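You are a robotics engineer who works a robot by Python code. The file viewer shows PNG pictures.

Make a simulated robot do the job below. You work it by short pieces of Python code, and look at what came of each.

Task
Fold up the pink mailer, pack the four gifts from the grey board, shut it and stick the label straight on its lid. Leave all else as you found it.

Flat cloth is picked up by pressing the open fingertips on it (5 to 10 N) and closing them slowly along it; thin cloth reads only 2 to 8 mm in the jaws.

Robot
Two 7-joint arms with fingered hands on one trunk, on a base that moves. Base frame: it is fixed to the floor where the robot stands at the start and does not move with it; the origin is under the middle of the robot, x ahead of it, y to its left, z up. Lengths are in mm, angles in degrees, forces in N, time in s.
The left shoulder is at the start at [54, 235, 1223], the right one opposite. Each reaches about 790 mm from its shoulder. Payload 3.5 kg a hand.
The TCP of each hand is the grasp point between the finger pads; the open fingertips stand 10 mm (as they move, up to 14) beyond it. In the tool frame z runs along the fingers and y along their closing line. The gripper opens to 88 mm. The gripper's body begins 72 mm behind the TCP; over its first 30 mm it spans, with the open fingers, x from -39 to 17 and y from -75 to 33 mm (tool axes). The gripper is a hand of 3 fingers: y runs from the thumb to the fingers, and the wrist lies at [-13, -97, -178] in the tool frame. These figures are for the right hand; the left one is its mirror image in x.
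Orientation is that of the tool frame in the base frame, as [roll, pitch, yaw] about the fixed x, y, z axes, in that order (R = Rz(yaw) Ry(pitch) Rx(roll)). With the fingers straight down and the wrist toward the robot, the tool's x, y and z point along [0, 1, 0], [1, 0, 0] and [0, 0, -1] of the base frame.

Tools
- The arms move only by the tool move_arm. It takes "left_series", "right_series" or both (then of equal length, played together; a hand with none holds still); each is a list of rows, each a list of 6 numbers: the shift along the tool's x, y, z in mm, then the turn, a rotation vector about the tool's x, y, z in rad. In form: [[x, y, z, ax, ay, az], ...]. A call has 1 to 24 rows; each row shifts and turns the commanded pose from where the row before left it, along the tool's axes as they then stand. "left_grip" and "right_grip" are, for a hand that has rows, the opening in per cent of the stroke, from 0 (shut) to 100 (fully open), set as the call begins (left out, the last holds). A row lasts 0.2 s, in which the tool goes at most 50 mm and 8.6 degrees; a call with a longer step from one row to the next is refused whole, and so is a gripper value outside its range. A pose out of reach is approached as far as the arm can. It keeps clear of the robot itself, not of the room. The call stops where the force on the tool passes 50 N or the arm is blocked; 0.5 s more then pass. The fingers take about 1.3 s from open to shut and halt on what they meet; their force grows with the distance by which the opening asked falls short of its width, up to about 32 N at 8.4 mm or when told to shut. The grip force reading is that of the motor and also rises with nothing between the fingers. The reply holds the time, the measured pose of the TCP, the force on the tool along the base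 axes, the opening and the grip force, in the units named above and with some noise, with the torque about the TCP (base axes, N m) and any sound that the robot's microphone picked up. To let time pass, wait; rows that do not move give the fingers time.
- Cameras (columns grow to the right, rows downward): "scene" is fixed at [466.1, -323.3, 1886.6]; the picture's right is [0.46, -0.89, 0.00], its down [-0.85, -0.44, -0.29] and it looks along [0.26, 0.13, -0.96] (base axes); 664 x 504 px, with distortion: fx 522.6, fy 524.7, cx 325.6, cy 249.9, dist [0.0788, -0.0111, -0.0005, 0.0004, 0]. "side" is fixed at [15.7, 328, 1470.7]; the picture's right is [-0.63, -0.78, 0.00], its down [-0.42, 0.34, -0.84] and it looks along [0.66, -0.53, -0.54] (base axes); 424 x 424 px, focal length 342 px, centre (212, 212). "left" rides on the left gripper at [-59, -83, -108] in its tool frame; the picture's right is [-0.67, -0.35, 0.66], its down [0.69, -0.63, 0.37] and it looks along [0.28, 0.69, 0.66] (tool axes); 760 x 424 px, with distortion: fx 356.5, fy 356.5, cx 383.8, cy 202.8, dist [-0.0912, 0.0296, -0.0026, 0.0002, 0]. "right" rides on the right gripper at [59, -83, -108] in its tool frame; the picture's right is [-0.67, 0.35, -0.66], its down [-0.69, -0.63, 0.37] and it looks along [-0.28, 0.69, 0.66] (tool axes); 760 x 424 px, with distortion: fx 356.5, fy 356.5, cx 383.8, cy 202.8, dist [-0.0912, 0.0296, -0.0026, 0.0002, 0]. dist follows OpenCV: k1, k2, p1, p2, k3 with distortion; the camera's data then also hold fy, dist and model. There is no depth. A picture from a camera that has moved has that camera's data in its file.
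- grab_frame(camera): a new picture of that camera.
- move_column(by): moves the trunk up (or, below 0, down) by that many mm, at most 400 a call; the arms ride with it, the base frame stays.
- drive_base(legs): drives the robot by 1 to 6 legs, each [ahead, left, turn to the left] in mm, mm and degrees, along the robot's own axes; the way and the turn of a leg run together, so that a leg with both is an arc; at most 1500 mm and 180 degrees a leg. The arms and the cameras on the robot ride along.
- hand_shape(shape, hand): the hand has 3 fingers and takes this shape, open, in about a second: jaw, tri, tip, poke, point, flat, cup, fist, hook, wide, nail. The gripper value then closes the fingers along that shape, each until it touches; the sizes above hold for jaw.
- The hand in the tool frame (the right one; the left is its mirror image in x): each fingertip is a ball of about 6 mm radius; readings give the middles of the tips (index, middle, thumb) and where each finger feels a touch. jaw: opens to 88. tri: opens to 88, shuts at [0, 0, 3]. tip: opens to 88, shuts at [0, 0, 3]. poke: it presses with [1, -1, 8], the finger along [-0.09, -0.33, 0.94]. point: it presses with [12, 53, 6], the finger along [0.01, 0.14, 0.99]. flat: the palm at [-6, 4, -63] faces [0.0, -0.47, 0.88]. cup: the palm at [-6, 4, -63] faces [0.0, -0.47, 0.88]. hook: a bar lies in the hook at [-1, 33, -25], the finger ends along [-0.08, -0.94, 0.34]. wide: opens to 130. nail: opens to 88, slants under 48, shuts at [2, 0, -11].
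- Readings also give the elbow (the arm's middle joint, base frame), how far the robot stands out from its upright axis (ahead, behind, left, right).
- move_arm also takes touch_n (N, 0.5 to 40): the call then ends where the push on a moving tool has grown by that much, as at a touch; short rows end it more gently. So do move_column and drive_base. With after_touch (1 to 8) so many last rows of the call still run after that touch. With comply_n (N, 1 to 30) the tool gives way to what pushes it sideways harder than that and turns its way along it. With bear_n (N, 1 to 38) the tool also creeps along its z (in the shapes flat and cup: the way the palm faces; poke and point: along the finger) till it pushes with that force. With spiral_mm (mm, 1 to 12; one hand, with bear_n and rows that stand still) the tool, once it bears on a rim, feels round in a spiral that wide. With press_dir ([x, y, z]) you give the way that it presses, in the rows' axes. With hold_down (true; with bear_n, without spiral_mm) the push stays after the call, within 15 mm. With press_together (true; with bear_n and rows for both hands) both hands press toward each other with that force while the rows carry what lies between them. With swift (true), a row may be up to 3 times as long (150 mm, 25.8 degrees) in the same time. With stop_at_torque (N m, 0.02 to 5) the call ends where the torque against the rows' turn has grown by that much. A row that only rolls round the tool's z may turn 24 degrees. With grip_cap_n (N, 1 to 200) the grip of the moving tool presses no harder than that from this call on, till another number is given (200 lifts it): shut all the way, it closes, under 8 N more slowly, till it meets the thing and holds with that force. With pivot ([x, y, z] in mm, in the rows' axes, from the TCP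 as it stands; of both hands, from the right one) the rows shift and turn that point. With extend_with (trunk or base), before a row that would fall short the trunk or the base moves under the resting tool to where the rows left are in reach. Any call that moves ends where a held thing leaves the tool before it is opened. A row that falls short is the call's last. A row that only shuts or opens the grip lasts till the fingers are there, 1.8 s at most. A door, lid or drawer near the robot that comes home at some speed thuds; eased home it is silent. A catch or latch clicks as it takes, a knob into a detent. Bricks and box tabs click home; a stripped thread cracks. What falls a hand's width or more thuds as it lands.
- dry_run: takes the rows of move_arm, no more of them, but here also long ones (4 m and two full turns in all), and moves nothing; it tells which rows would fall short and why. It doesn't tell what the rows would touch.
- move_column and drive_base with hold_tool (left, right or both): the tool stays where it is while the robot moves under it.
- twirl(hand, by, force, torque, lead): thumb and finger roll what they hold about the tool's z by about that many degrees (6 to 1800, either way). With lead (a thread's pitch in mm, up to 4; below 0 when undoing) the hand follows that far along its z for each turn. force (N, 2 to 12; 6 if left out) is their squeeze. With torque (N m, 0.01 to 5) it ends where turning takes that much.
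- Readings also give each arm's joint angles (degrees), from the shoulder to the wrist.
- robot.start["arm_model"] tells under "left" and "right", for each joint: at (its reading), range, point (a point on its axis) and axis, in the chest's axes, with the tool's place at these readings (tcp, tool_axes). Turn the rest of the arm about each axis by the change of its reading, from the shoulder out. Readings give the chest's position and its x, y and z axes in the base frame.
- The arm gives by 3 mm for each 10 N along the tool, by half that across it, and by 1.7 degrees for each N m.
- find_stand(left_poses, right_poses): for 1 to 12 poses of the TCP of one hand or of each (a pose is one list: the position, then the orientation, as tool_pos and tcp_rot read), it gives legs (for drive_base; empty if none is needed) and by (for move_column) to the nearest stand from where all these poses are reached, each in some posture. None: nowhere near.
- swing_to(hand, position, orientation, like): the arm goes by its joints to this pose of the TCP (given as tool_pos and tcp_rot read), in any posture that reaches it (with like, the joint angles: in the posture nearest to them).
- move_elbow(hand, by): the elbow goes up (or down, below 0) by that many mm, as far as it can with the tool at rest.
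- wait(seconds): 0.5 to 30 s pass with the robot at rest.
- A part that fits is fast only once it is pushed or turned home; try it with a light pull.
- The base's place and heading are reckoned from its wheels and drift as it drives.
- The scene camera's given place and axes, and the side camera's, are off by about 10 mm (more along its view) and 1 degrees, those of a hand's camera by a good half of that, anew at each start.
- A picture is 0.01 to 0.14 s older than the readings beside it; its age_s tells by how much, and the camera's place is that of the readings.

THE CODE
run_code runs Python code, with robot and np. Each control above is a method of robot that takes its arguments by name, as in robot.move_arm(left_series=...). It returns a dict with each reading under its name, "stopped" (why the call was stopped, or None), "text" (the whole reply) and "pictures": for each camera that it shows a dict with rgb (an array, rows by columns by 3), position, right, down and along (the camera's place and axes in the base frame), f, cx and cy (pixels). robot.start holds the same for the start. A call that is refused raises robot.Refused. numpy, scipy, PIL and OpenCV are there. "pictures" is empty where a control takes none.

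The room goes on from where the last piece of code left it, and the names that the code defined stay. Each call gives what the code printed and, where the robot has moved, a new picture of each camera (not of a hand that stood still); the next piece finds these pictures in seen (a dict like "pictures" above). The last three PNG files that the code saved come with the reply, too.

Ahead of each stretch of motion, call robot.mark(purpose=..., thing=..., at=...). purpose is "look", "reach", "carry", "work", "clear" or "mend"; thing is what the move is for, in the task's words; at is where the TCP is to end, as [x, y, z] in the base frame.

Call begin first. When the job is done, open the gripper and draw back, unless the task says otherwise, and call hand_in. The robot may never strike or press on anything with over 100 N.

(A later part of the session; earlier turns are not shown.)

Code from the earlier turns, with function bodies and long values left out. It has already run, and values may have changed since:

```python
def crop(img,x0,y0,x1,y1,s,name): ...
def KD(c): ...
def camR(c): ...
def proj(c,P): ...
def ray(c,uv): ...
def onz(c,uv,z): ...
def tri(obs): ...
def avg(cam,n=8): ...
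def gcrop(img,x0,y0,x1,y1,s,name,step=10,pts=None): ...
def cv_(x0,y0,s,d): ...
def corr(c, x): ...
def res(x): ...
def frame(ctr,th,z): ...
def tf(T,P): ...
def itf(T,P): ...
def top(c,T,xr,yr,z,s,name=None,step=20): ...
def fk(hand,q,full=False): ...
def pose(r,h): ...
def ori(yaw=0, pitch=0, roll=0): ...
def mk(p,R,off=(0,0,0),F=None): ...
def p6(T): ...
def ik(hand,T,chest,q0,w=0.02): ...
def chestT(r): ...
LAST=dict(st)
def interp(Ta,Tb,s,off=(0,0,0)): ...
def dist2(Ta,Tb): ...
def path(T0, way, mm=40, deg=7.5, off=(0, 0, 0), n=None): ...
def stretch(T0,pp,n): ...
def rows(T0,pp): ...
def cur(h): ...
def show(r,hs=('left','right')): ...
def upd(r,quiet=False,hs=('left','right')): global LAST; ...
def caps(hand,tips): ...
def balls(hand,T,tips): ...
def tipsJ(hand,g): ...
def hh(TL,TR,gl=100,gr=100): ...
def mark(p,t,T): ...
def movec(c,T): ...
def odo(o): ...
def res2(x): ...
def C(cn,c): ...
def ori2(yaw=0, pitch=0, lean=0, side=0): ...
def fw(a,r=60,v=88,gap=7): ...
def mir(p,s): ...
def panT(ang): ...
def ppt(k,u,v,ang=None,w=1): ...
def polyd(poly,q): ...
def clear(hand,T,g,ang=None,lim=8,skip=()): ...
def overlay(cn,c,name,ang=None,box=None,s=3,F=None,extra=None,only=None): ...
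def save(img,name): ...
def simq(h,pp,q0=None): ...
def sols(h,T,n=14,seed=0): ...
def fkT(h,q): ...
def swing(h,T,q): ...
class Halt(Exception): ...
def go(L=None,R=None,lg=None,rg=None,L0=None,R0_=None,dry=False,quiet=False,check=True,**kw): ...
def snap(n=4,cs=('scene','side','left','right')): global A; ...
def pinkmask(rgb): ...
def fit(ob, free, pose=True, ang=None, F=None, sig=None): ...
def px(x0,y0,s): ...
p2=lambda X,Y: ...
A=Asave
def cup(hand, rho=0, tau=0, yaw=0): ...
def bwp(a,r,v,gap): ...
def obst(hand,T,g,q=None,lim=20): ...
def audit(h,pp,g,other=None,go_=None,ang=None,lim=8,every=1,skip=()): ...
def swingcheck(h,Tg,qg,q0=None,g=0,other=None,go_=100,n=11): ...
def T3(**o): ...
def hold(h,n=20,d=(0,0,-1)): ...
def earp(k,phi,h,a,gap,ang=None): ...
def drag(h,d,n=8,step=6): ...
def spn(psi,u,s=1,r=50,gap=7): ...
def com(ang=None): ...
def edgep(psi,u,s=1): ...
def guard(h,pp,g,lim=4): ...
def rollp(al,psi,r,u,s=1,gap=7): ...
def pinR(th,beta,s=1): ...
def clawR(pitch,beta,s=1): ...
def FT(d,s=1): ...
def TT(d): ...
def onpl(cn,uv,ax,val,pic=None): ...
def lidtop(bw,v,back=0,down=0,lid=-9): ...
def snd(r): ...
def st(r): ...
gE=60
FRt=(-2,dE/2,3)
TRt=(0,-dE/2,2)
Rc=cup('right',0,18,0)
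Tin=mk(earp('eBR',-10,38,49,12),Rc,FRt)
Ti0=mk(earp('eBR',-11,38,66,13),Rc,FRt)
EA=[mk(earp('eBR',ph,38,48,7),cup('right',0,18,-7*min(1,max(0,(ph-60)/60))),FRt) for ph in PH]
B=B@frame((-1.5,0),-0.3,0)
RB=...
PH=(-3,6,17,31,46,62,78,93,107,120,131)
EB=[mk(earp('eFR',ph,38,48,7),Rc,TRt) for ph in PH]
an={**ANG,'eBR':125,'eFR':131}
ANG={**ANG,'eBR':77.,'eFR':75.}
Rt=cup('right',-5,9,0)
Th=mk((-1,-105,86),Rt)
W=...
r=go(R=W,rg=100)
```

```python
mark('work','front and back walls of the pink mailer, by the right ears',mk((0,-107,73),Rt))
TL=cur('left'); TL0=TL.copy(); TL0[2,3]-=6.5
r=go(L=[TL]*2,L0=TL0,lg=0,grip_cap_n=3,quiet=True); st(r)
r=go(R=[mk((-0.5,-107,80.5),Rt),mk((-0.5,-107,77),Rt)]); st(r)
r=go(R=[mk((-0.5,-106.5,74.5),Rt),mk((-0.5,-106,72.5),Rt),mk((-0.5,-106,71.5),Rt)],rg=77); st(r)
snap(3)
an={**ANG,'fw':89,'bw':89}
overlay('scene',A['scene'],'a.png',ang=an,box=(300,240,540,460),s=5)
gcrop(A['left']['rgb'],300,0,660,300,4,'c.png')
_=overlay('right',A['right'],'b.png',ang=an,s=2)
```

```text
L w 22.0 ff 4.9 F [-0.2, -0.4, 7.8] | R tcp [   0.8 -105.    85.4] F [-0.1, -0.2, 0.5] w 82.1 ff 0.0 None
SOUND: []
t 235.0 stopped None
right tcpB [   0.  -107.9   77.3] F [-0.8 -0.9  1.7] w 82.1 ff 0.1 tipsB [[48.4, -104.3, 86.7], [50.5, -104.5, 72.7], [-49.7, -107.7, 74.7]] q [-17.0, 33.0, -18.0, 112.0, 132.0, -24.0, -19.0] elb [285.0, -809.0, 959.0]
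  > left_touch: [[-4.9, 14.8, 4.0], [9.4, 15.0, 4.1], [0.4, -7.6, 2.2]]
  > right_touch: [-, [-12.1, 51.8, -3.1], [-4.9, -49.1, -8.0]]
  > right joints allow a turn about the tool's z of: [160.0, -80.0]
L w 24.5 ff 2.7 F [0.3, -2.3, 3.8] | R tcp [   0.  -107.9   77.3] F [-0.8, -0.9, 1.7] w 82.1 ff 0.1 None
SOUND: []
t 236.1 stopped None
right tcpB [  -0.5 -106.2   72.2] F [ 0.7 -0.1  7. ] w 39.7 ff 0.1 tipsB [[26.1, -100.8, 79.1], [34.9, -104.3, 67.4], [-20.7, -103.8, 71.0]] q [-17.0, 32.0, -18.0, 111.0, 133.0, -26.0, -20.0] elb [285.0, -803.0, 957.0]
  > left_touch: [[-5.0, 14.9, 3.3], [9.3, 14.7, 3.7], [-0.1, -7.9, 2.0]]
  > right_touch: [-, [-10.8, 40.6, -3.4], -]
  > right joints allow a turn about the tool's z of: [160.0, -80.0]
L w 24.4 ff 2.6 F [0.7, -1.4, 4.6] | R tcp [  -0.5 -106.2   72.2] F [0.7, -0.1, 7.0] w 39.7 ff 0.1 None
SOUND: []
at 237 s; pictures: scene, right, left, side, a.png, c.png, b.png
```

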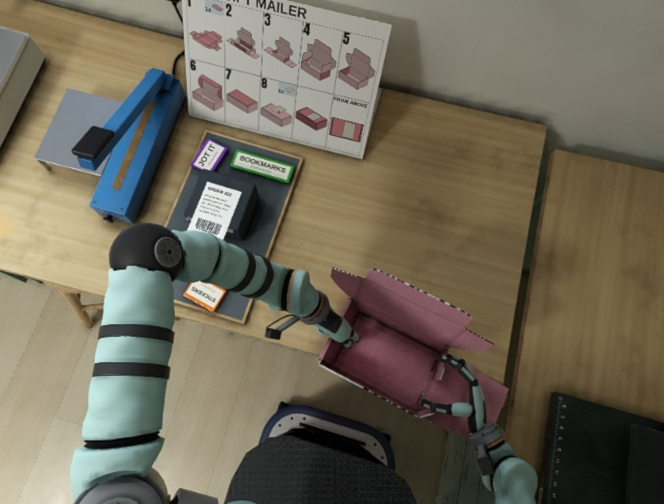

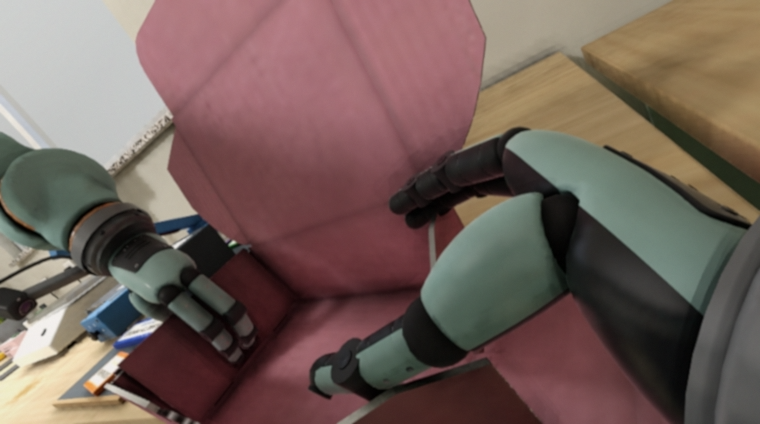

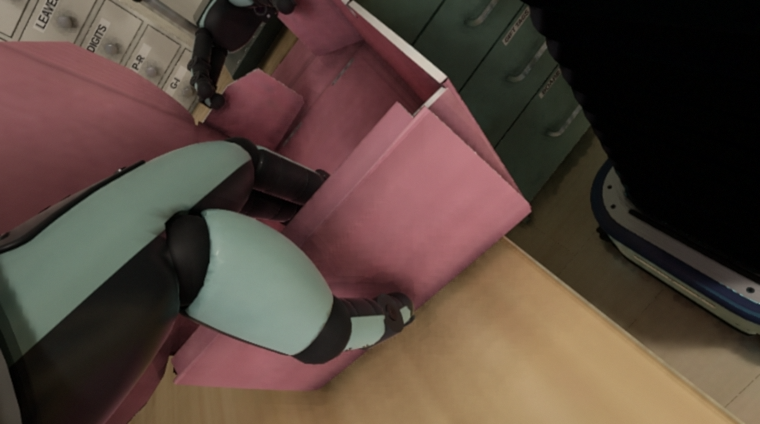

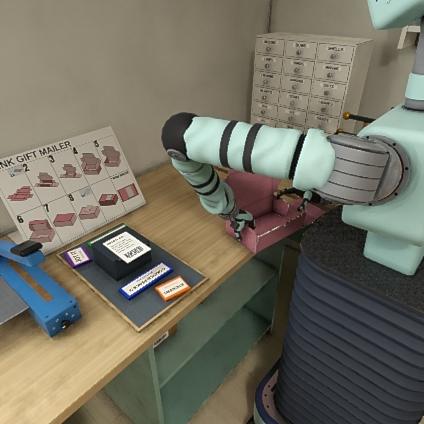

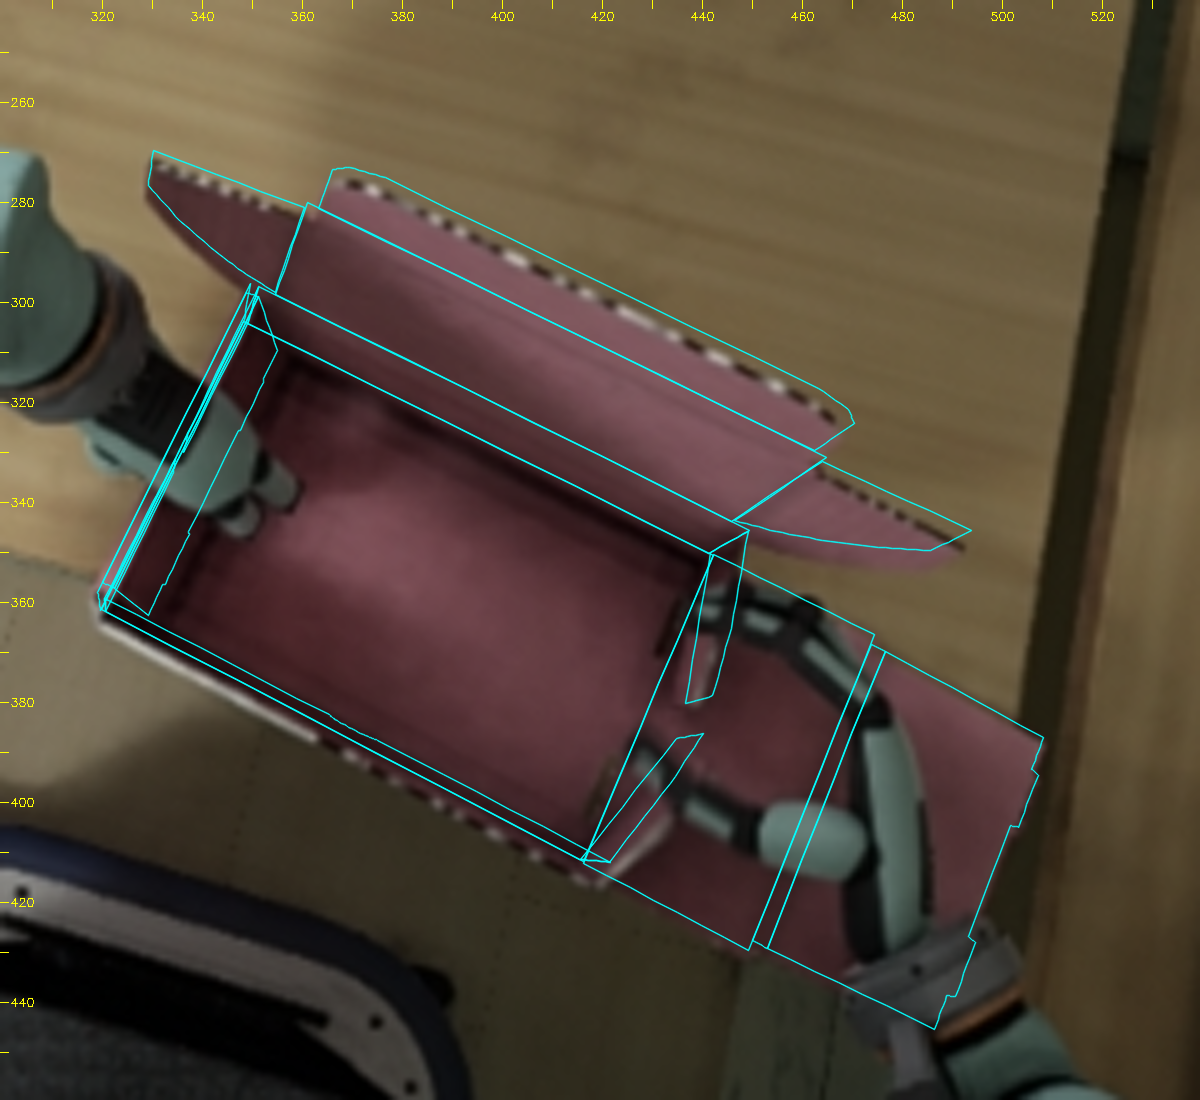

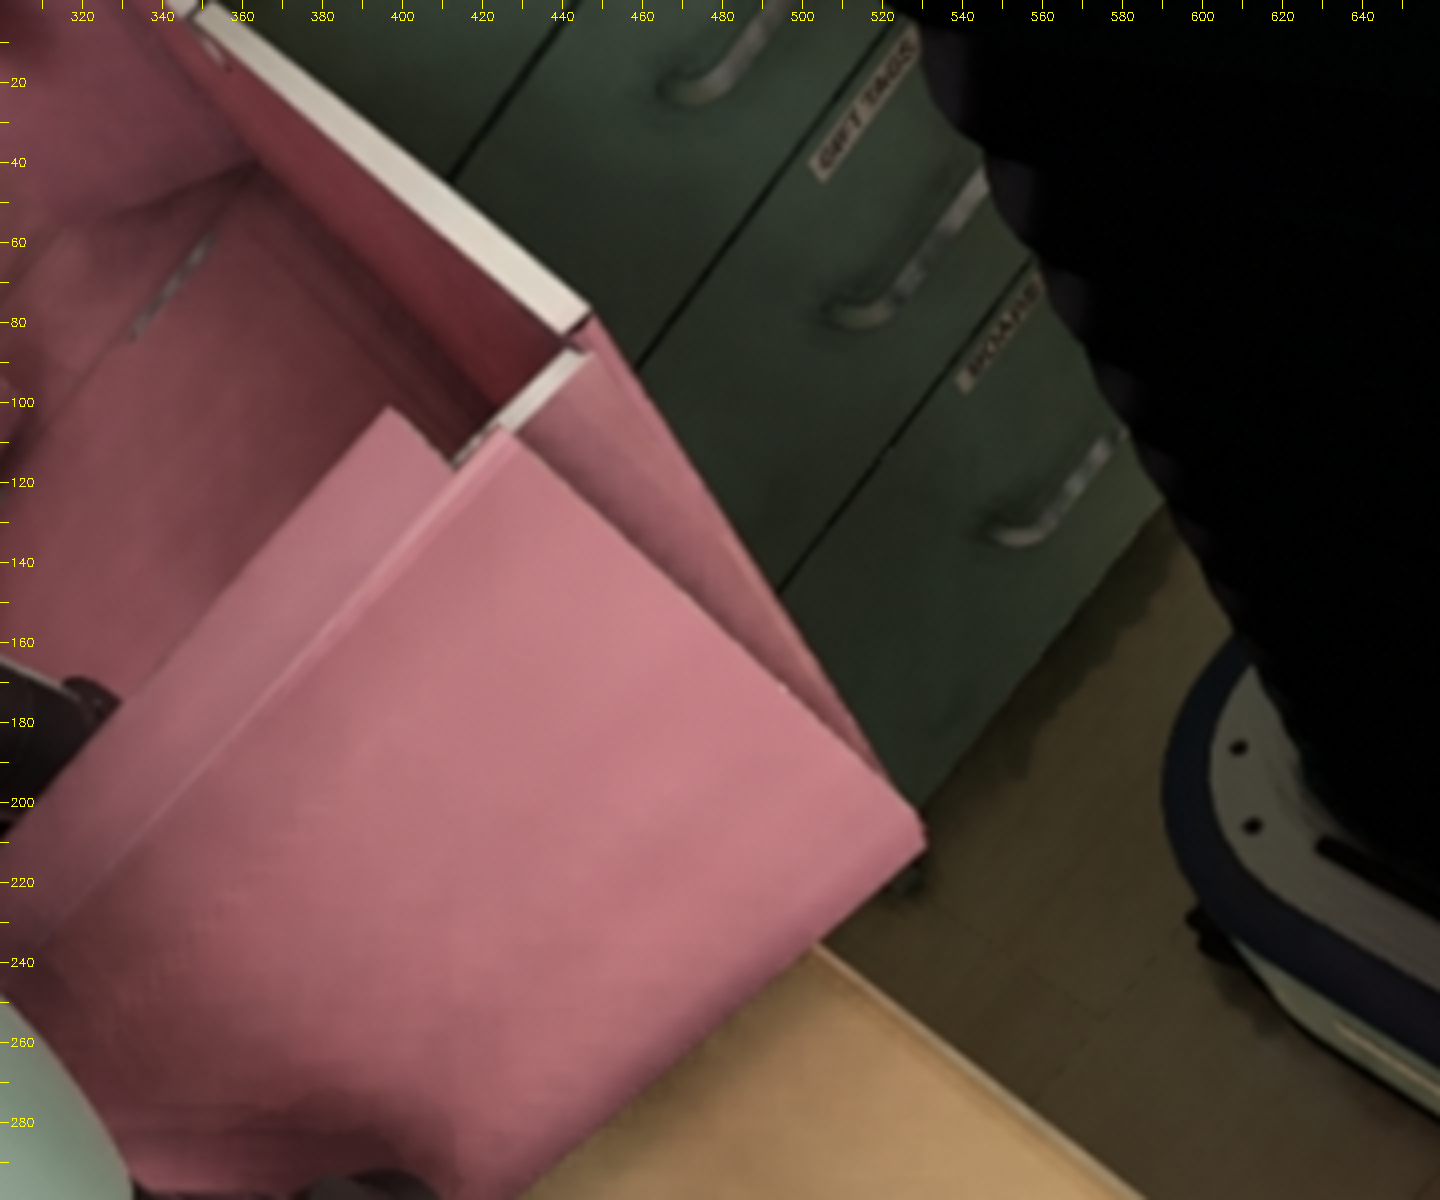

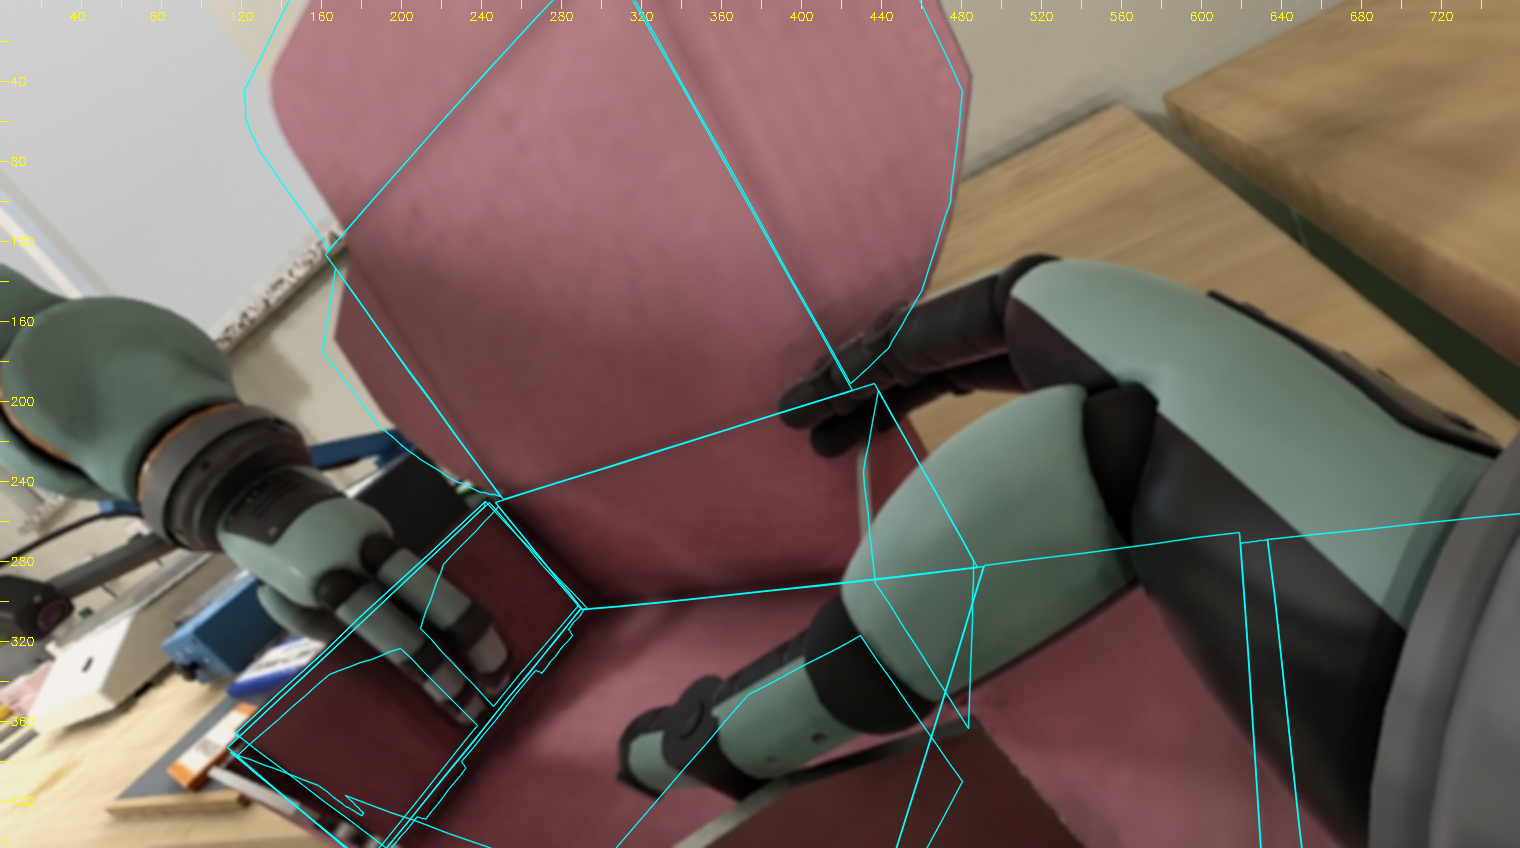

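```python
print('\n'.join(l for l in LAST['text'].split('\n') if l.startswith('right')))
snap(4)
gcrop(A['left']['rgb'],170,0,400,150,6,'a.png')
_=gcrop(A['side']['rgb'],230,170,340,260,10,'b.png')
```

```text
right_tool_pos: [624.8, -492.5, 872.7]
right_tcp_rot: [149.0, -79.7, 121.3]
right_contact_force: [0.7, -0.1, 7.0]
right_moment: [-0.02, -0.29, -0.03]
right_gripper_width: 39.7
right_finger_force: 0.1
right_shape: jaw
right_fingertips: [[5.1, 27.2, 4.2], [-7.7, 34.8, 2.5], [1.1, -20.2, 2.6]]
right_touch: [-, [-10.8, 40.6, -3.4], -]
right_joint angles: [-16.6, 31.6, -17.6, 110.9, 133.3, -26.0, -19.9]
right_elbow: [285.0, -803.3, 956.6]
right joints allow a turn about the tool's z of: [160.0, -80.0]
at 237 s; pictures: a.png, b.png
```

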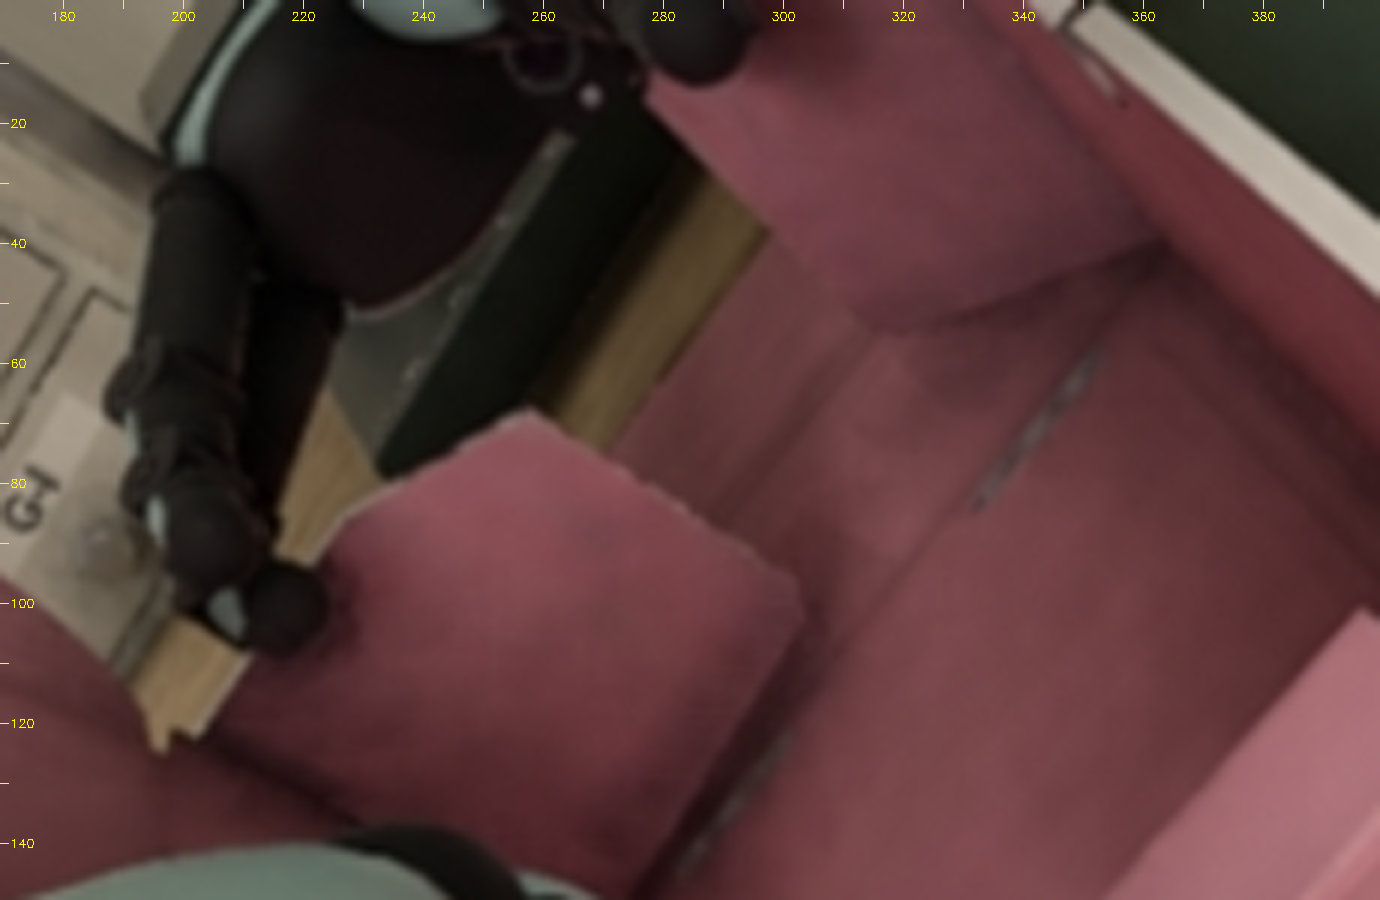

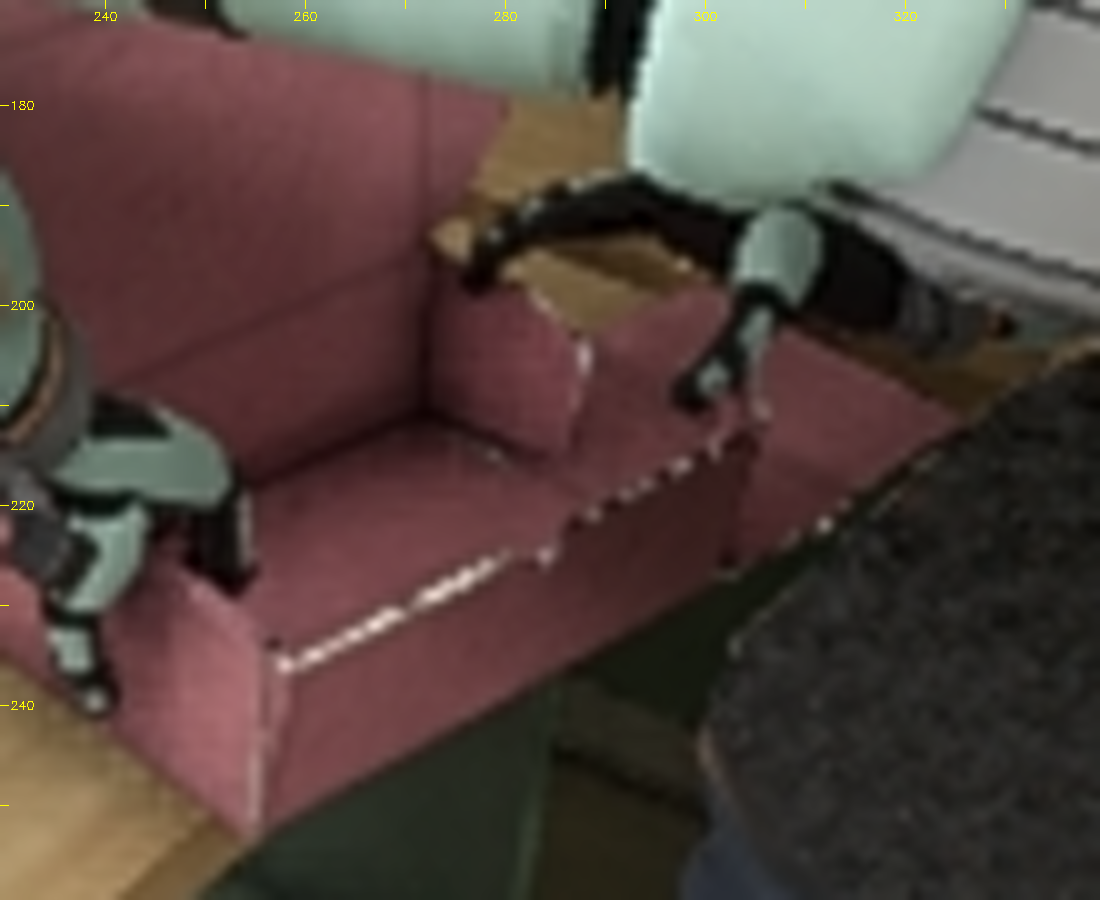

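```python
Rt2=cup('right',-8.5,9,0)
W=[mk((-2,-107,82),Rt),mk((-4,-108,90),cup('right',-6,9,0)),mk((-6,-109,91),cup('right',-7.5,9,0)),mk((-7,-110,89),Rt2),mk((-7,-110,85),Rt2),mk((-7,-110,80),Rt2),mk((-7,-110,76),Rt2),mk((-7,-110,73),Rt2)]
mark('mend','front and back walls of the pink mailer, by the right ears',W[-1])
r=go(R=W,rg=100); st(r); print(r['right_moment'],r['right_fingertips'])
snap(3)
overlay('scene',A['scene'],'a.png',box=(300,240,540,460),s=5)
gcrop(A['left']['rgb'],170,0,500,200,4,'c.png')
_=overlay('right',A['right'],'b.png',s=2)
```

```text
t 239.1 stopped None
right tcpB [  -7.1 -108.2   73.6] F [ 0.2 -1.1  8.4] w 87.6 ff 0.0 tipsB [[40.3, -104.5, 84.5], [44.3, -105.6, 72.2], [-57.4, -106.6, 71.2]] q [-18.0, 30.0, -16.0, 111.0, 134.0, -29.0, -22.0] elb [274.0, -799.0, 953.0]
  > left_touch: [[-3.8, 15.1, 3.8], [8.8, 15.3, 4.5], [0.2, -8.5, 1.2]]
  > right_touch: [-, [-13.3, 55.6, -9.3], [0.8, -47.0, -12.4]]
  > right joints allow a turn about the tool's z of: [160.0, -80.0]
L w 23.9 ff 2.9 F [0.6, -1.1, 3.6] | R tcp [  -7.1 -108.2   73.6] F [0.2, -1.1, 8.4] w 87.6 ff 0.0 None
SOUND: []
[-0.11, 0.11, 0.02] [[4.8, 48.5, 2.0], [-8.0, 50.8, 2.9], [4.8, -50.1, 1.9]]
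at 239 s; pictures: scene, right, side, a.png, c.png, b.png
```

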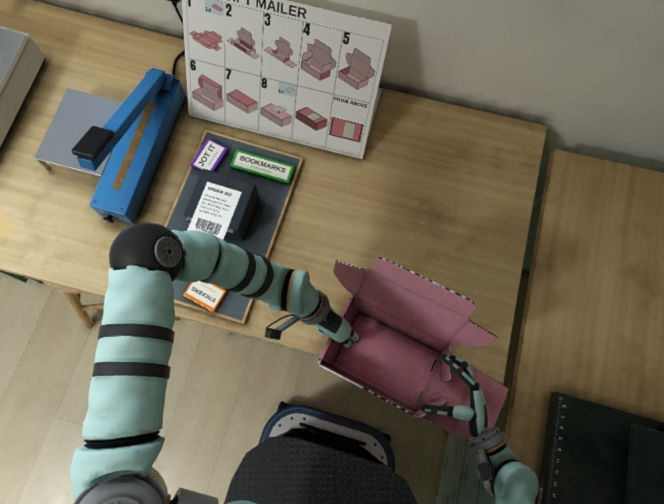

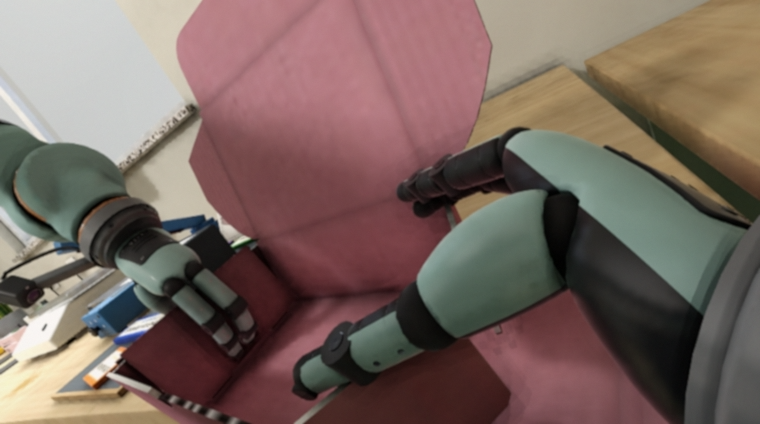

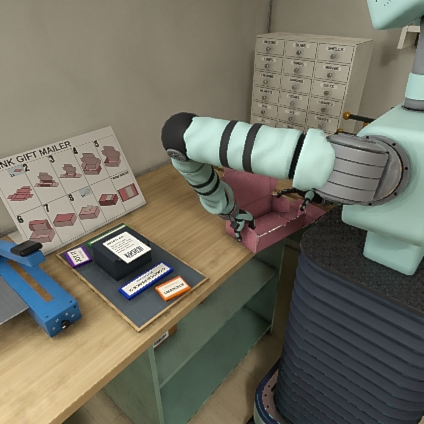

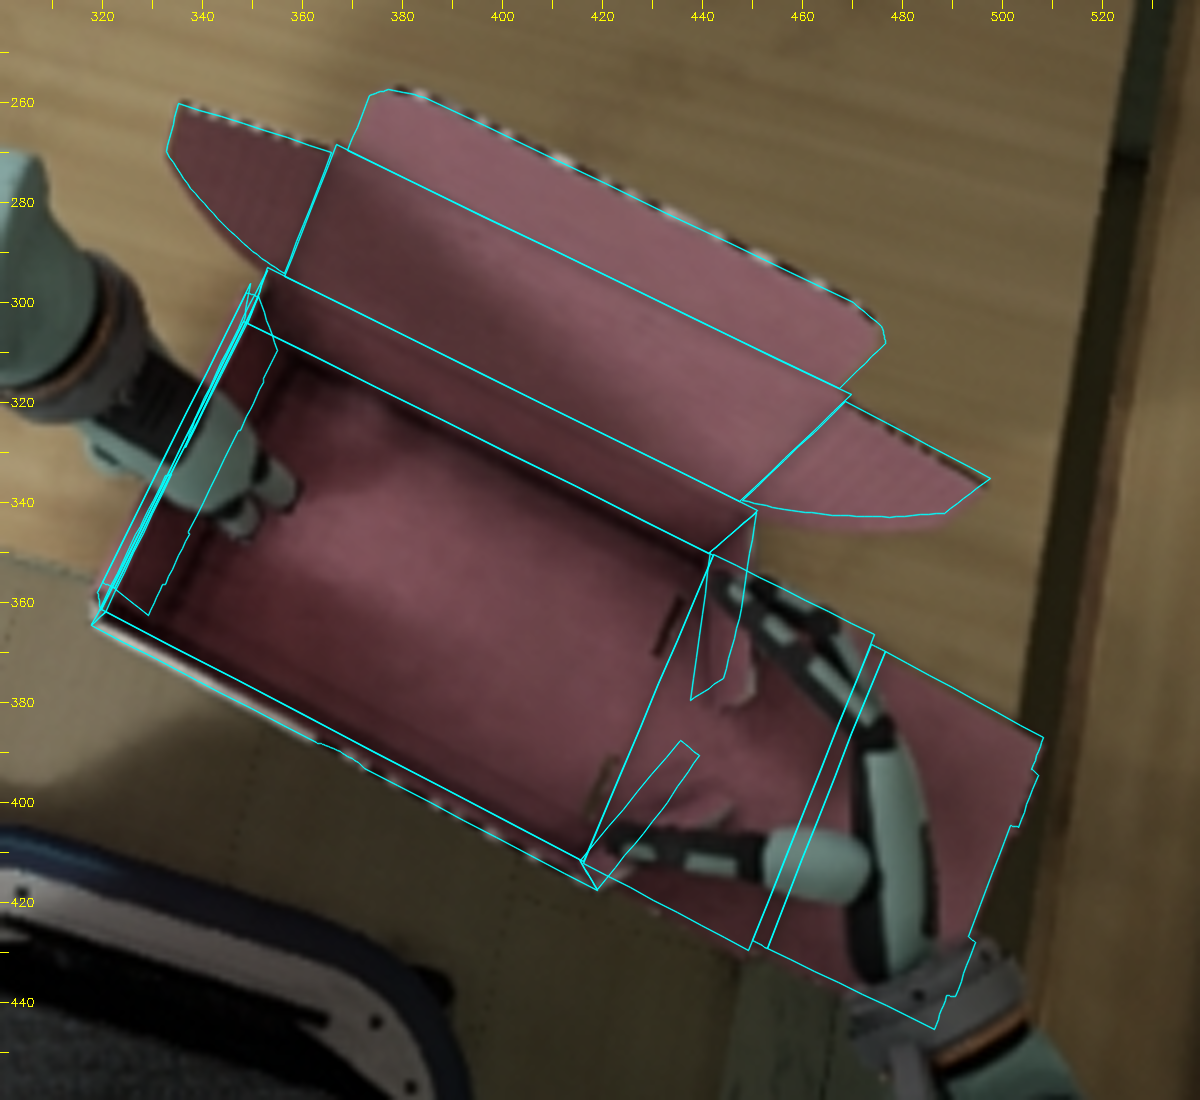

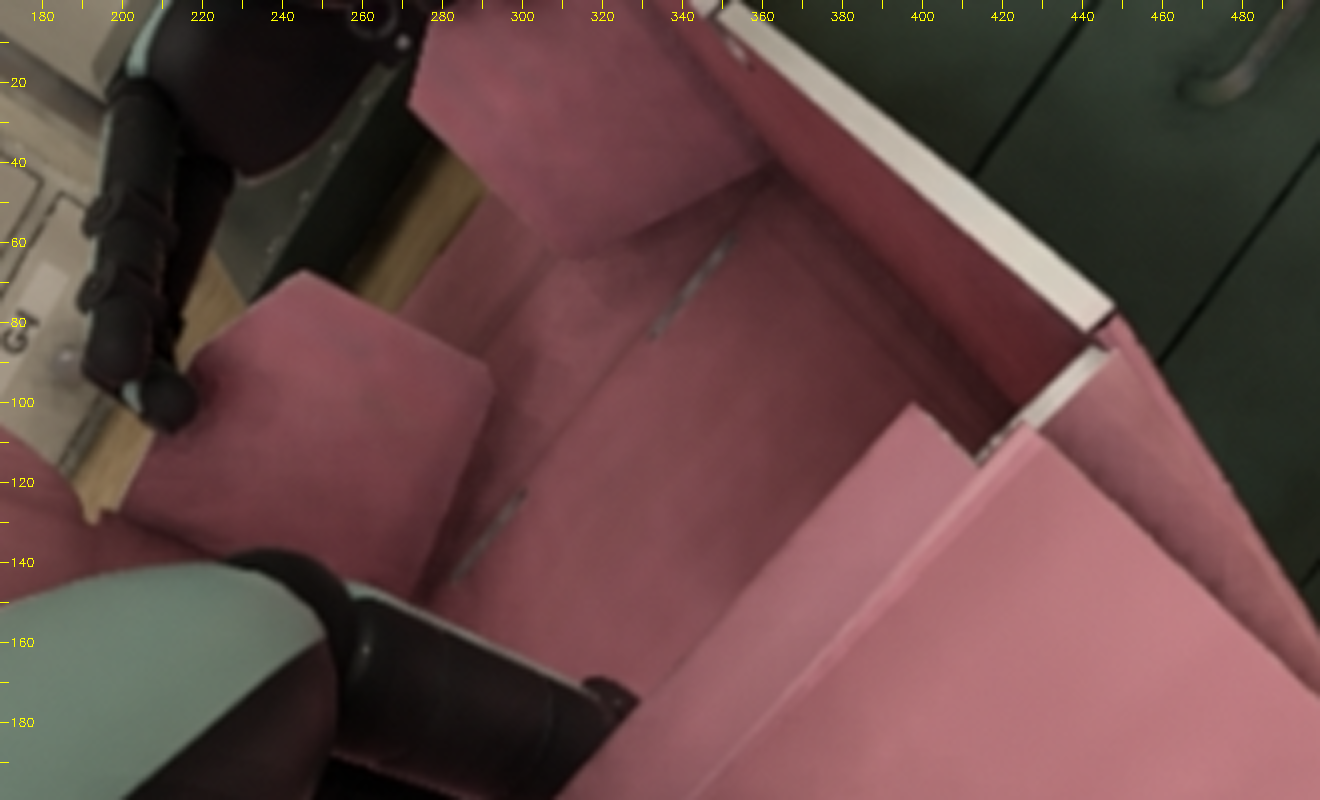

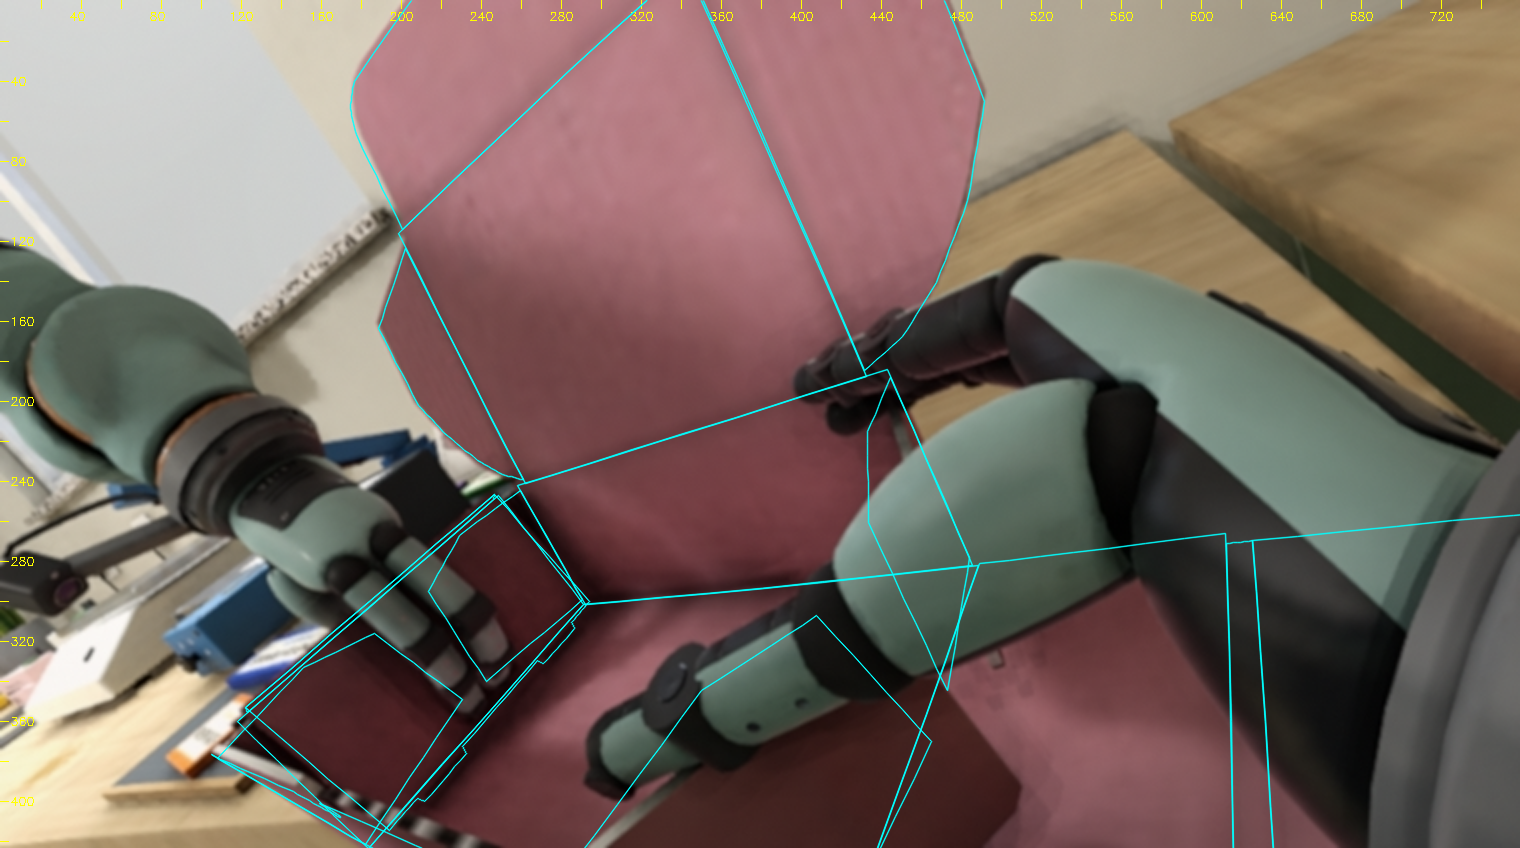

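```python
W=[mk((-6.5,-108.5,z),Rt2) for z in (71.5,70.5,69.5,69,69)]
mark('work','front and back walls of the pink mailer, by the right ears',W[-1])
try: r=go(R=W,rg=76,grip_cap_n=3.5)
except Halt as e: print(e); r=LAST
st(r); print(r['right_moment'],r['right_fingertips'])
snap(3)
an={**ANG,'fw':89,'bw':89}
overlay('scene',A['scene'],'a.png',ang=an,box=(300,240,540,460),s=5)
_=gcrop(A['left']['rgb'],170,0,560,230,4,'c.png')
```

```text
t 240.3 stopped None
right tcpB [  -8.  -107.    69.7] F [-3.3  0.1 12.8] w 70.1 ff 4.0 tipsB [[27.2, -101.1, 79.4], [33.6, -104.5, 67.7], [-48.7, -103.4, 72.4]] q [-18.0, 28.0, -15.0, 110.0, 135.0, -31.0, -23.0] elb [270.0, -790.0, 952.0]
  > left_touch: [[-5.4, 15.1, 4.1], [9.3, 14.5, 4.5], [0.9, -8.0, 2.6]]
  > right_touch: [-, [-11.9, 47.9, -8.3], [2.8, -39.9, -14.1]]
  > right joints allow a turn about the tool's z of: [170.0, -80.0]
L w 23.4 ff 2.9 F [0.7, -1.6, 2.4] | R tcp [  -8.  -107.    69.7] F [-3.3, 0.1, 12.8] w 70.1 ff 4.0 None
SOUND: []
[-0.16, 0.18, -0.06] [[5.2, 36.3, 4.5], [-7.6, 40.9, 3.0], [9.2, -39.8, 3.0]]
at 240 s; pictures: scene, right, side, a.png, c.png
```

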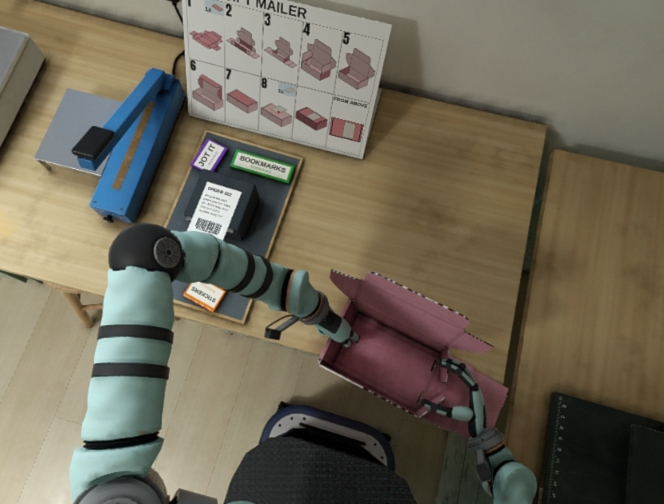

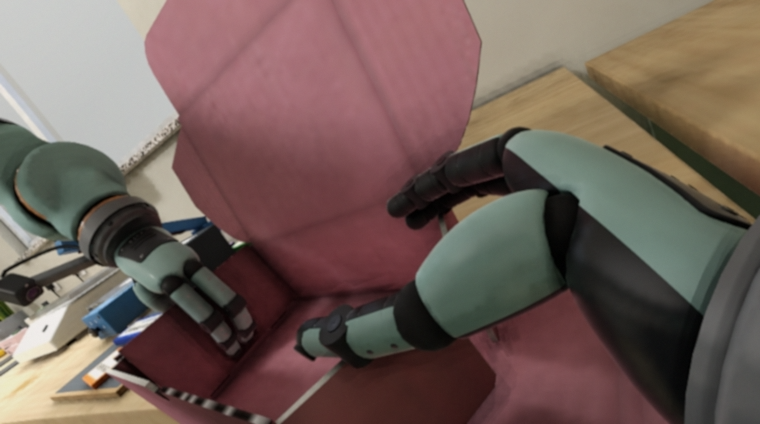

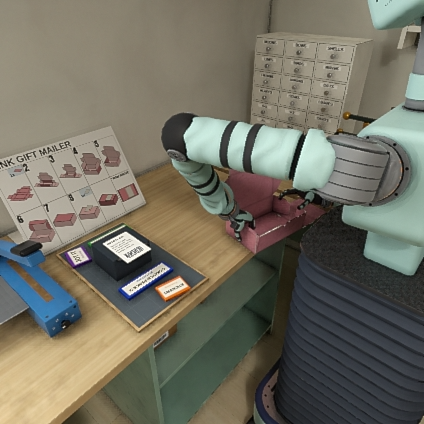

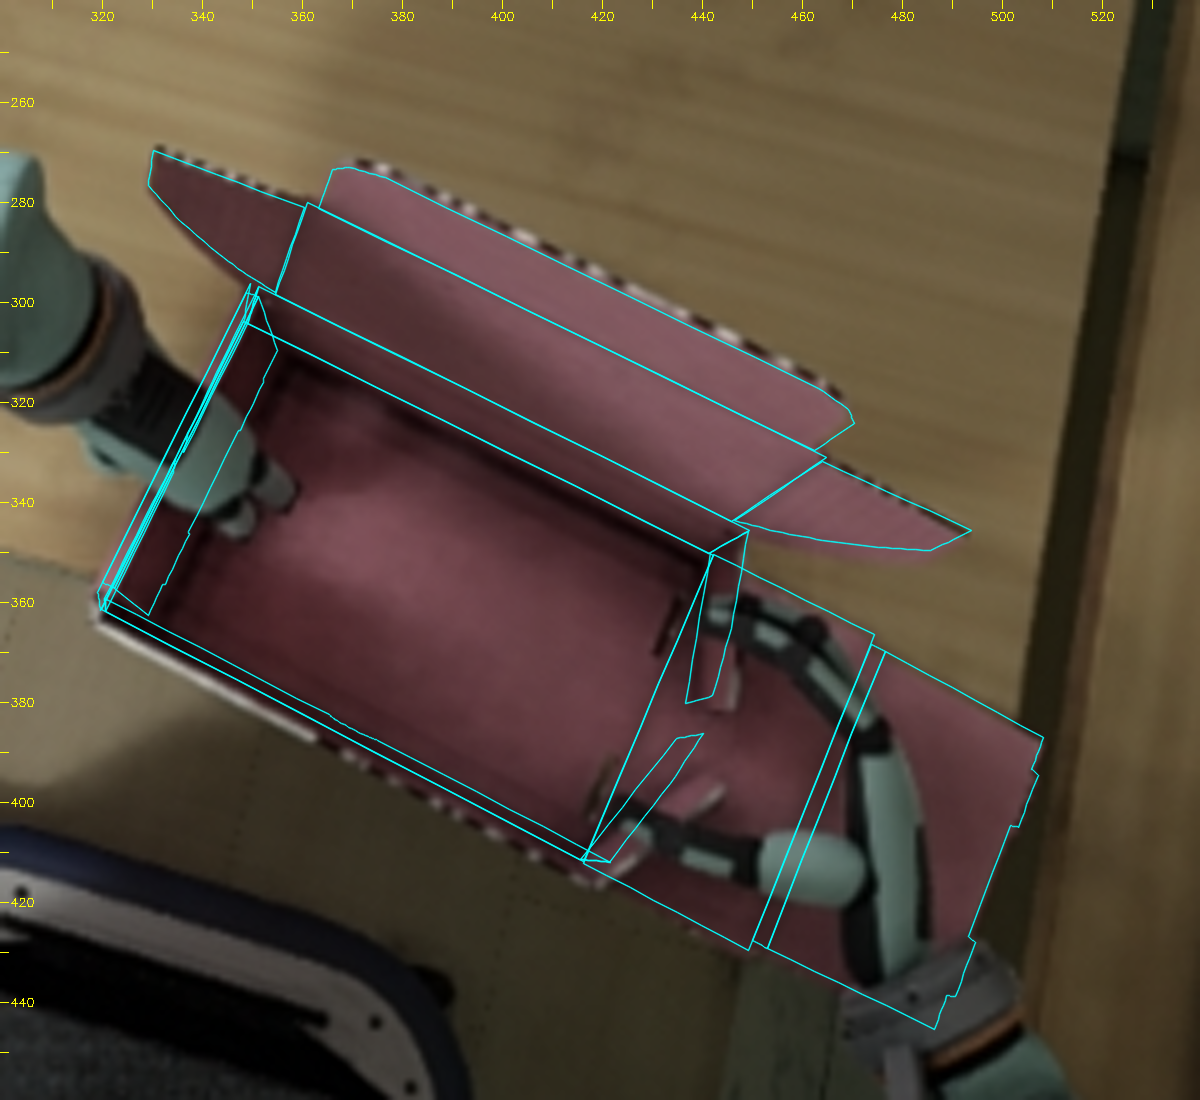

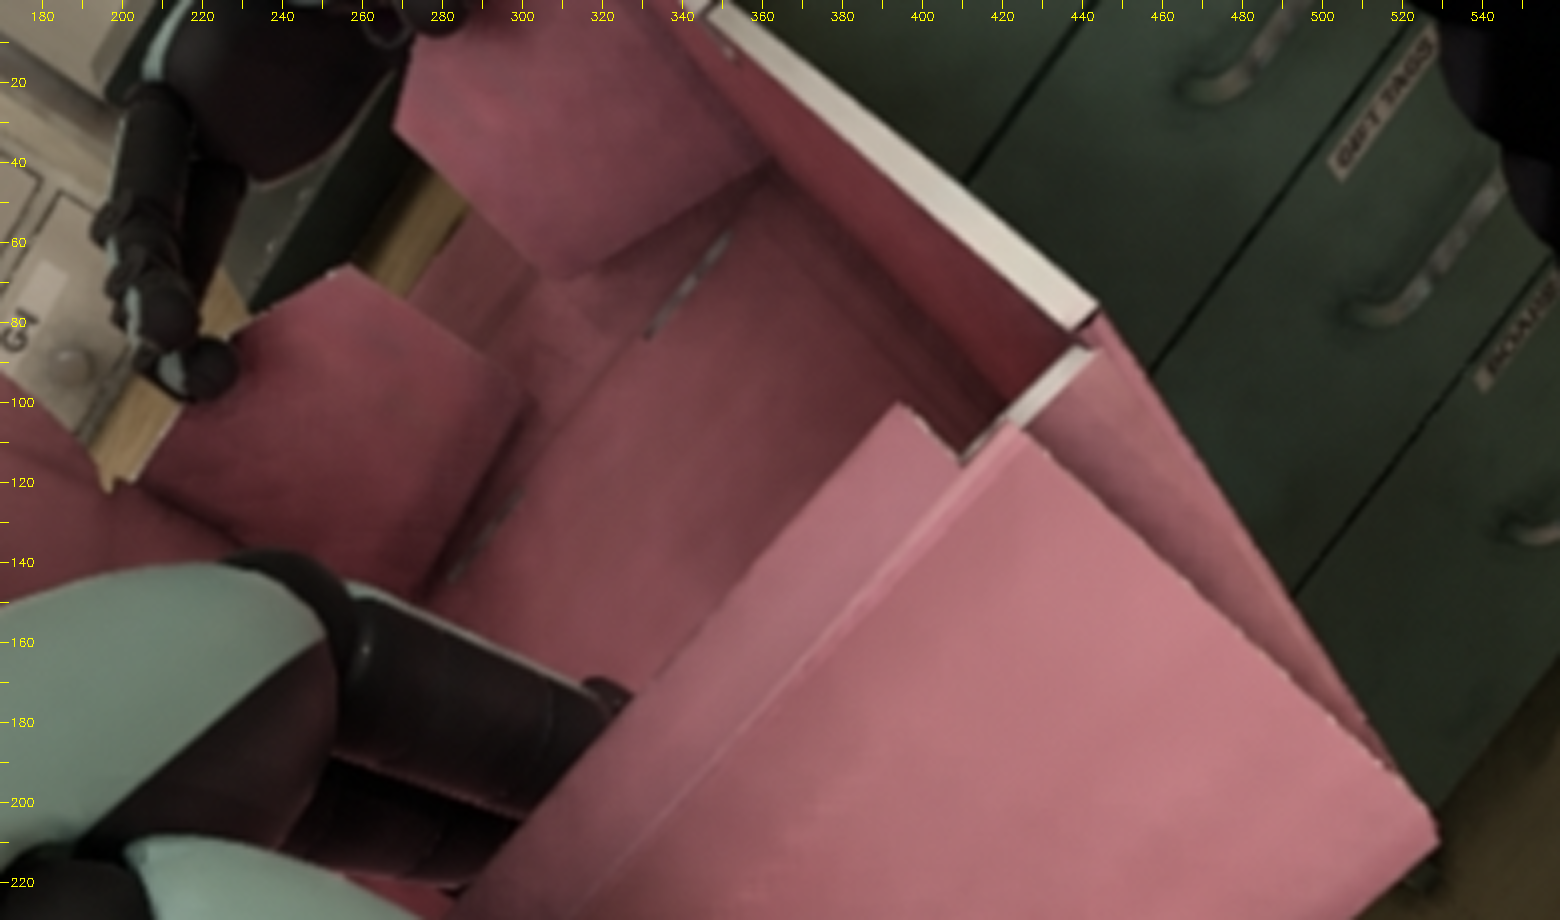

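```python
TL=cur('left'); TL2=TL.copy(); TL2[:3,3]+=B[:3,:3]@np.array([0,-5.,5.])
mark('work','left inner wall of the pink mailer',TL2)
try: r=go(L=[TL2]*3,lg=40,grip_cap_n=28)
except Halt as e: print(e); r=LAST
st(r); print(r['right_moment'],r['right_fingertips'])
snap(3)
an={**ANG,'fw':89,'bw':89}
overlay('scene',A['scene'],'a.png',ang=an,box=(300,240,540,460),s=5)
_=gcrop(A['left']['rgb'],170,0,560,230,4,'c.png')
```

```text
t 241.9 stopped None
left tcpB [-7.5 95.9 27.4] F [ 0.4 -1.2  0.2] w 36.9 ff 0.0 tipsB [[-12.6, 69.7, 24.4], [2.3, 69.4, 24.9], [-6.7, 114.8, 25.5]] q [95.0, 39.0, -127.0, 102.0, -10.0, 13.0, 74.0] elb [548.0, -37.0, 1235.0]
  > left_mean force: [0.31, 0.16, 0.65]
  > left_touch: [[-5.1, 22.0, 5.8], [8.5, 21.7, 5.4], -]
  > right_mean force: [0.19, -1.6, 11.71]
  > right_touch: [-, [-12.3, 47.0, -8.5], [1.3, -37.6, -12.8]]
  > left joints allow a turn about the tool's z of: [170.0, -120.0]
L w 36.9 ff 0.0 F [0.4, -1.2, 0.2] | R tcp [  -7.3 -109.8   69.5] F [-0.1, -1.3, 11.4] w 69.0 ff 3.6 None
SOUND: []
[-0.12, 0.05, 0.03] [[5.2, 36.3, 4.5], [-7.3, 39.5, 3.2], [7.4, -35.5, 4.2]]
at 242 s; pictures: scene, left, side, a.png, c.png
```

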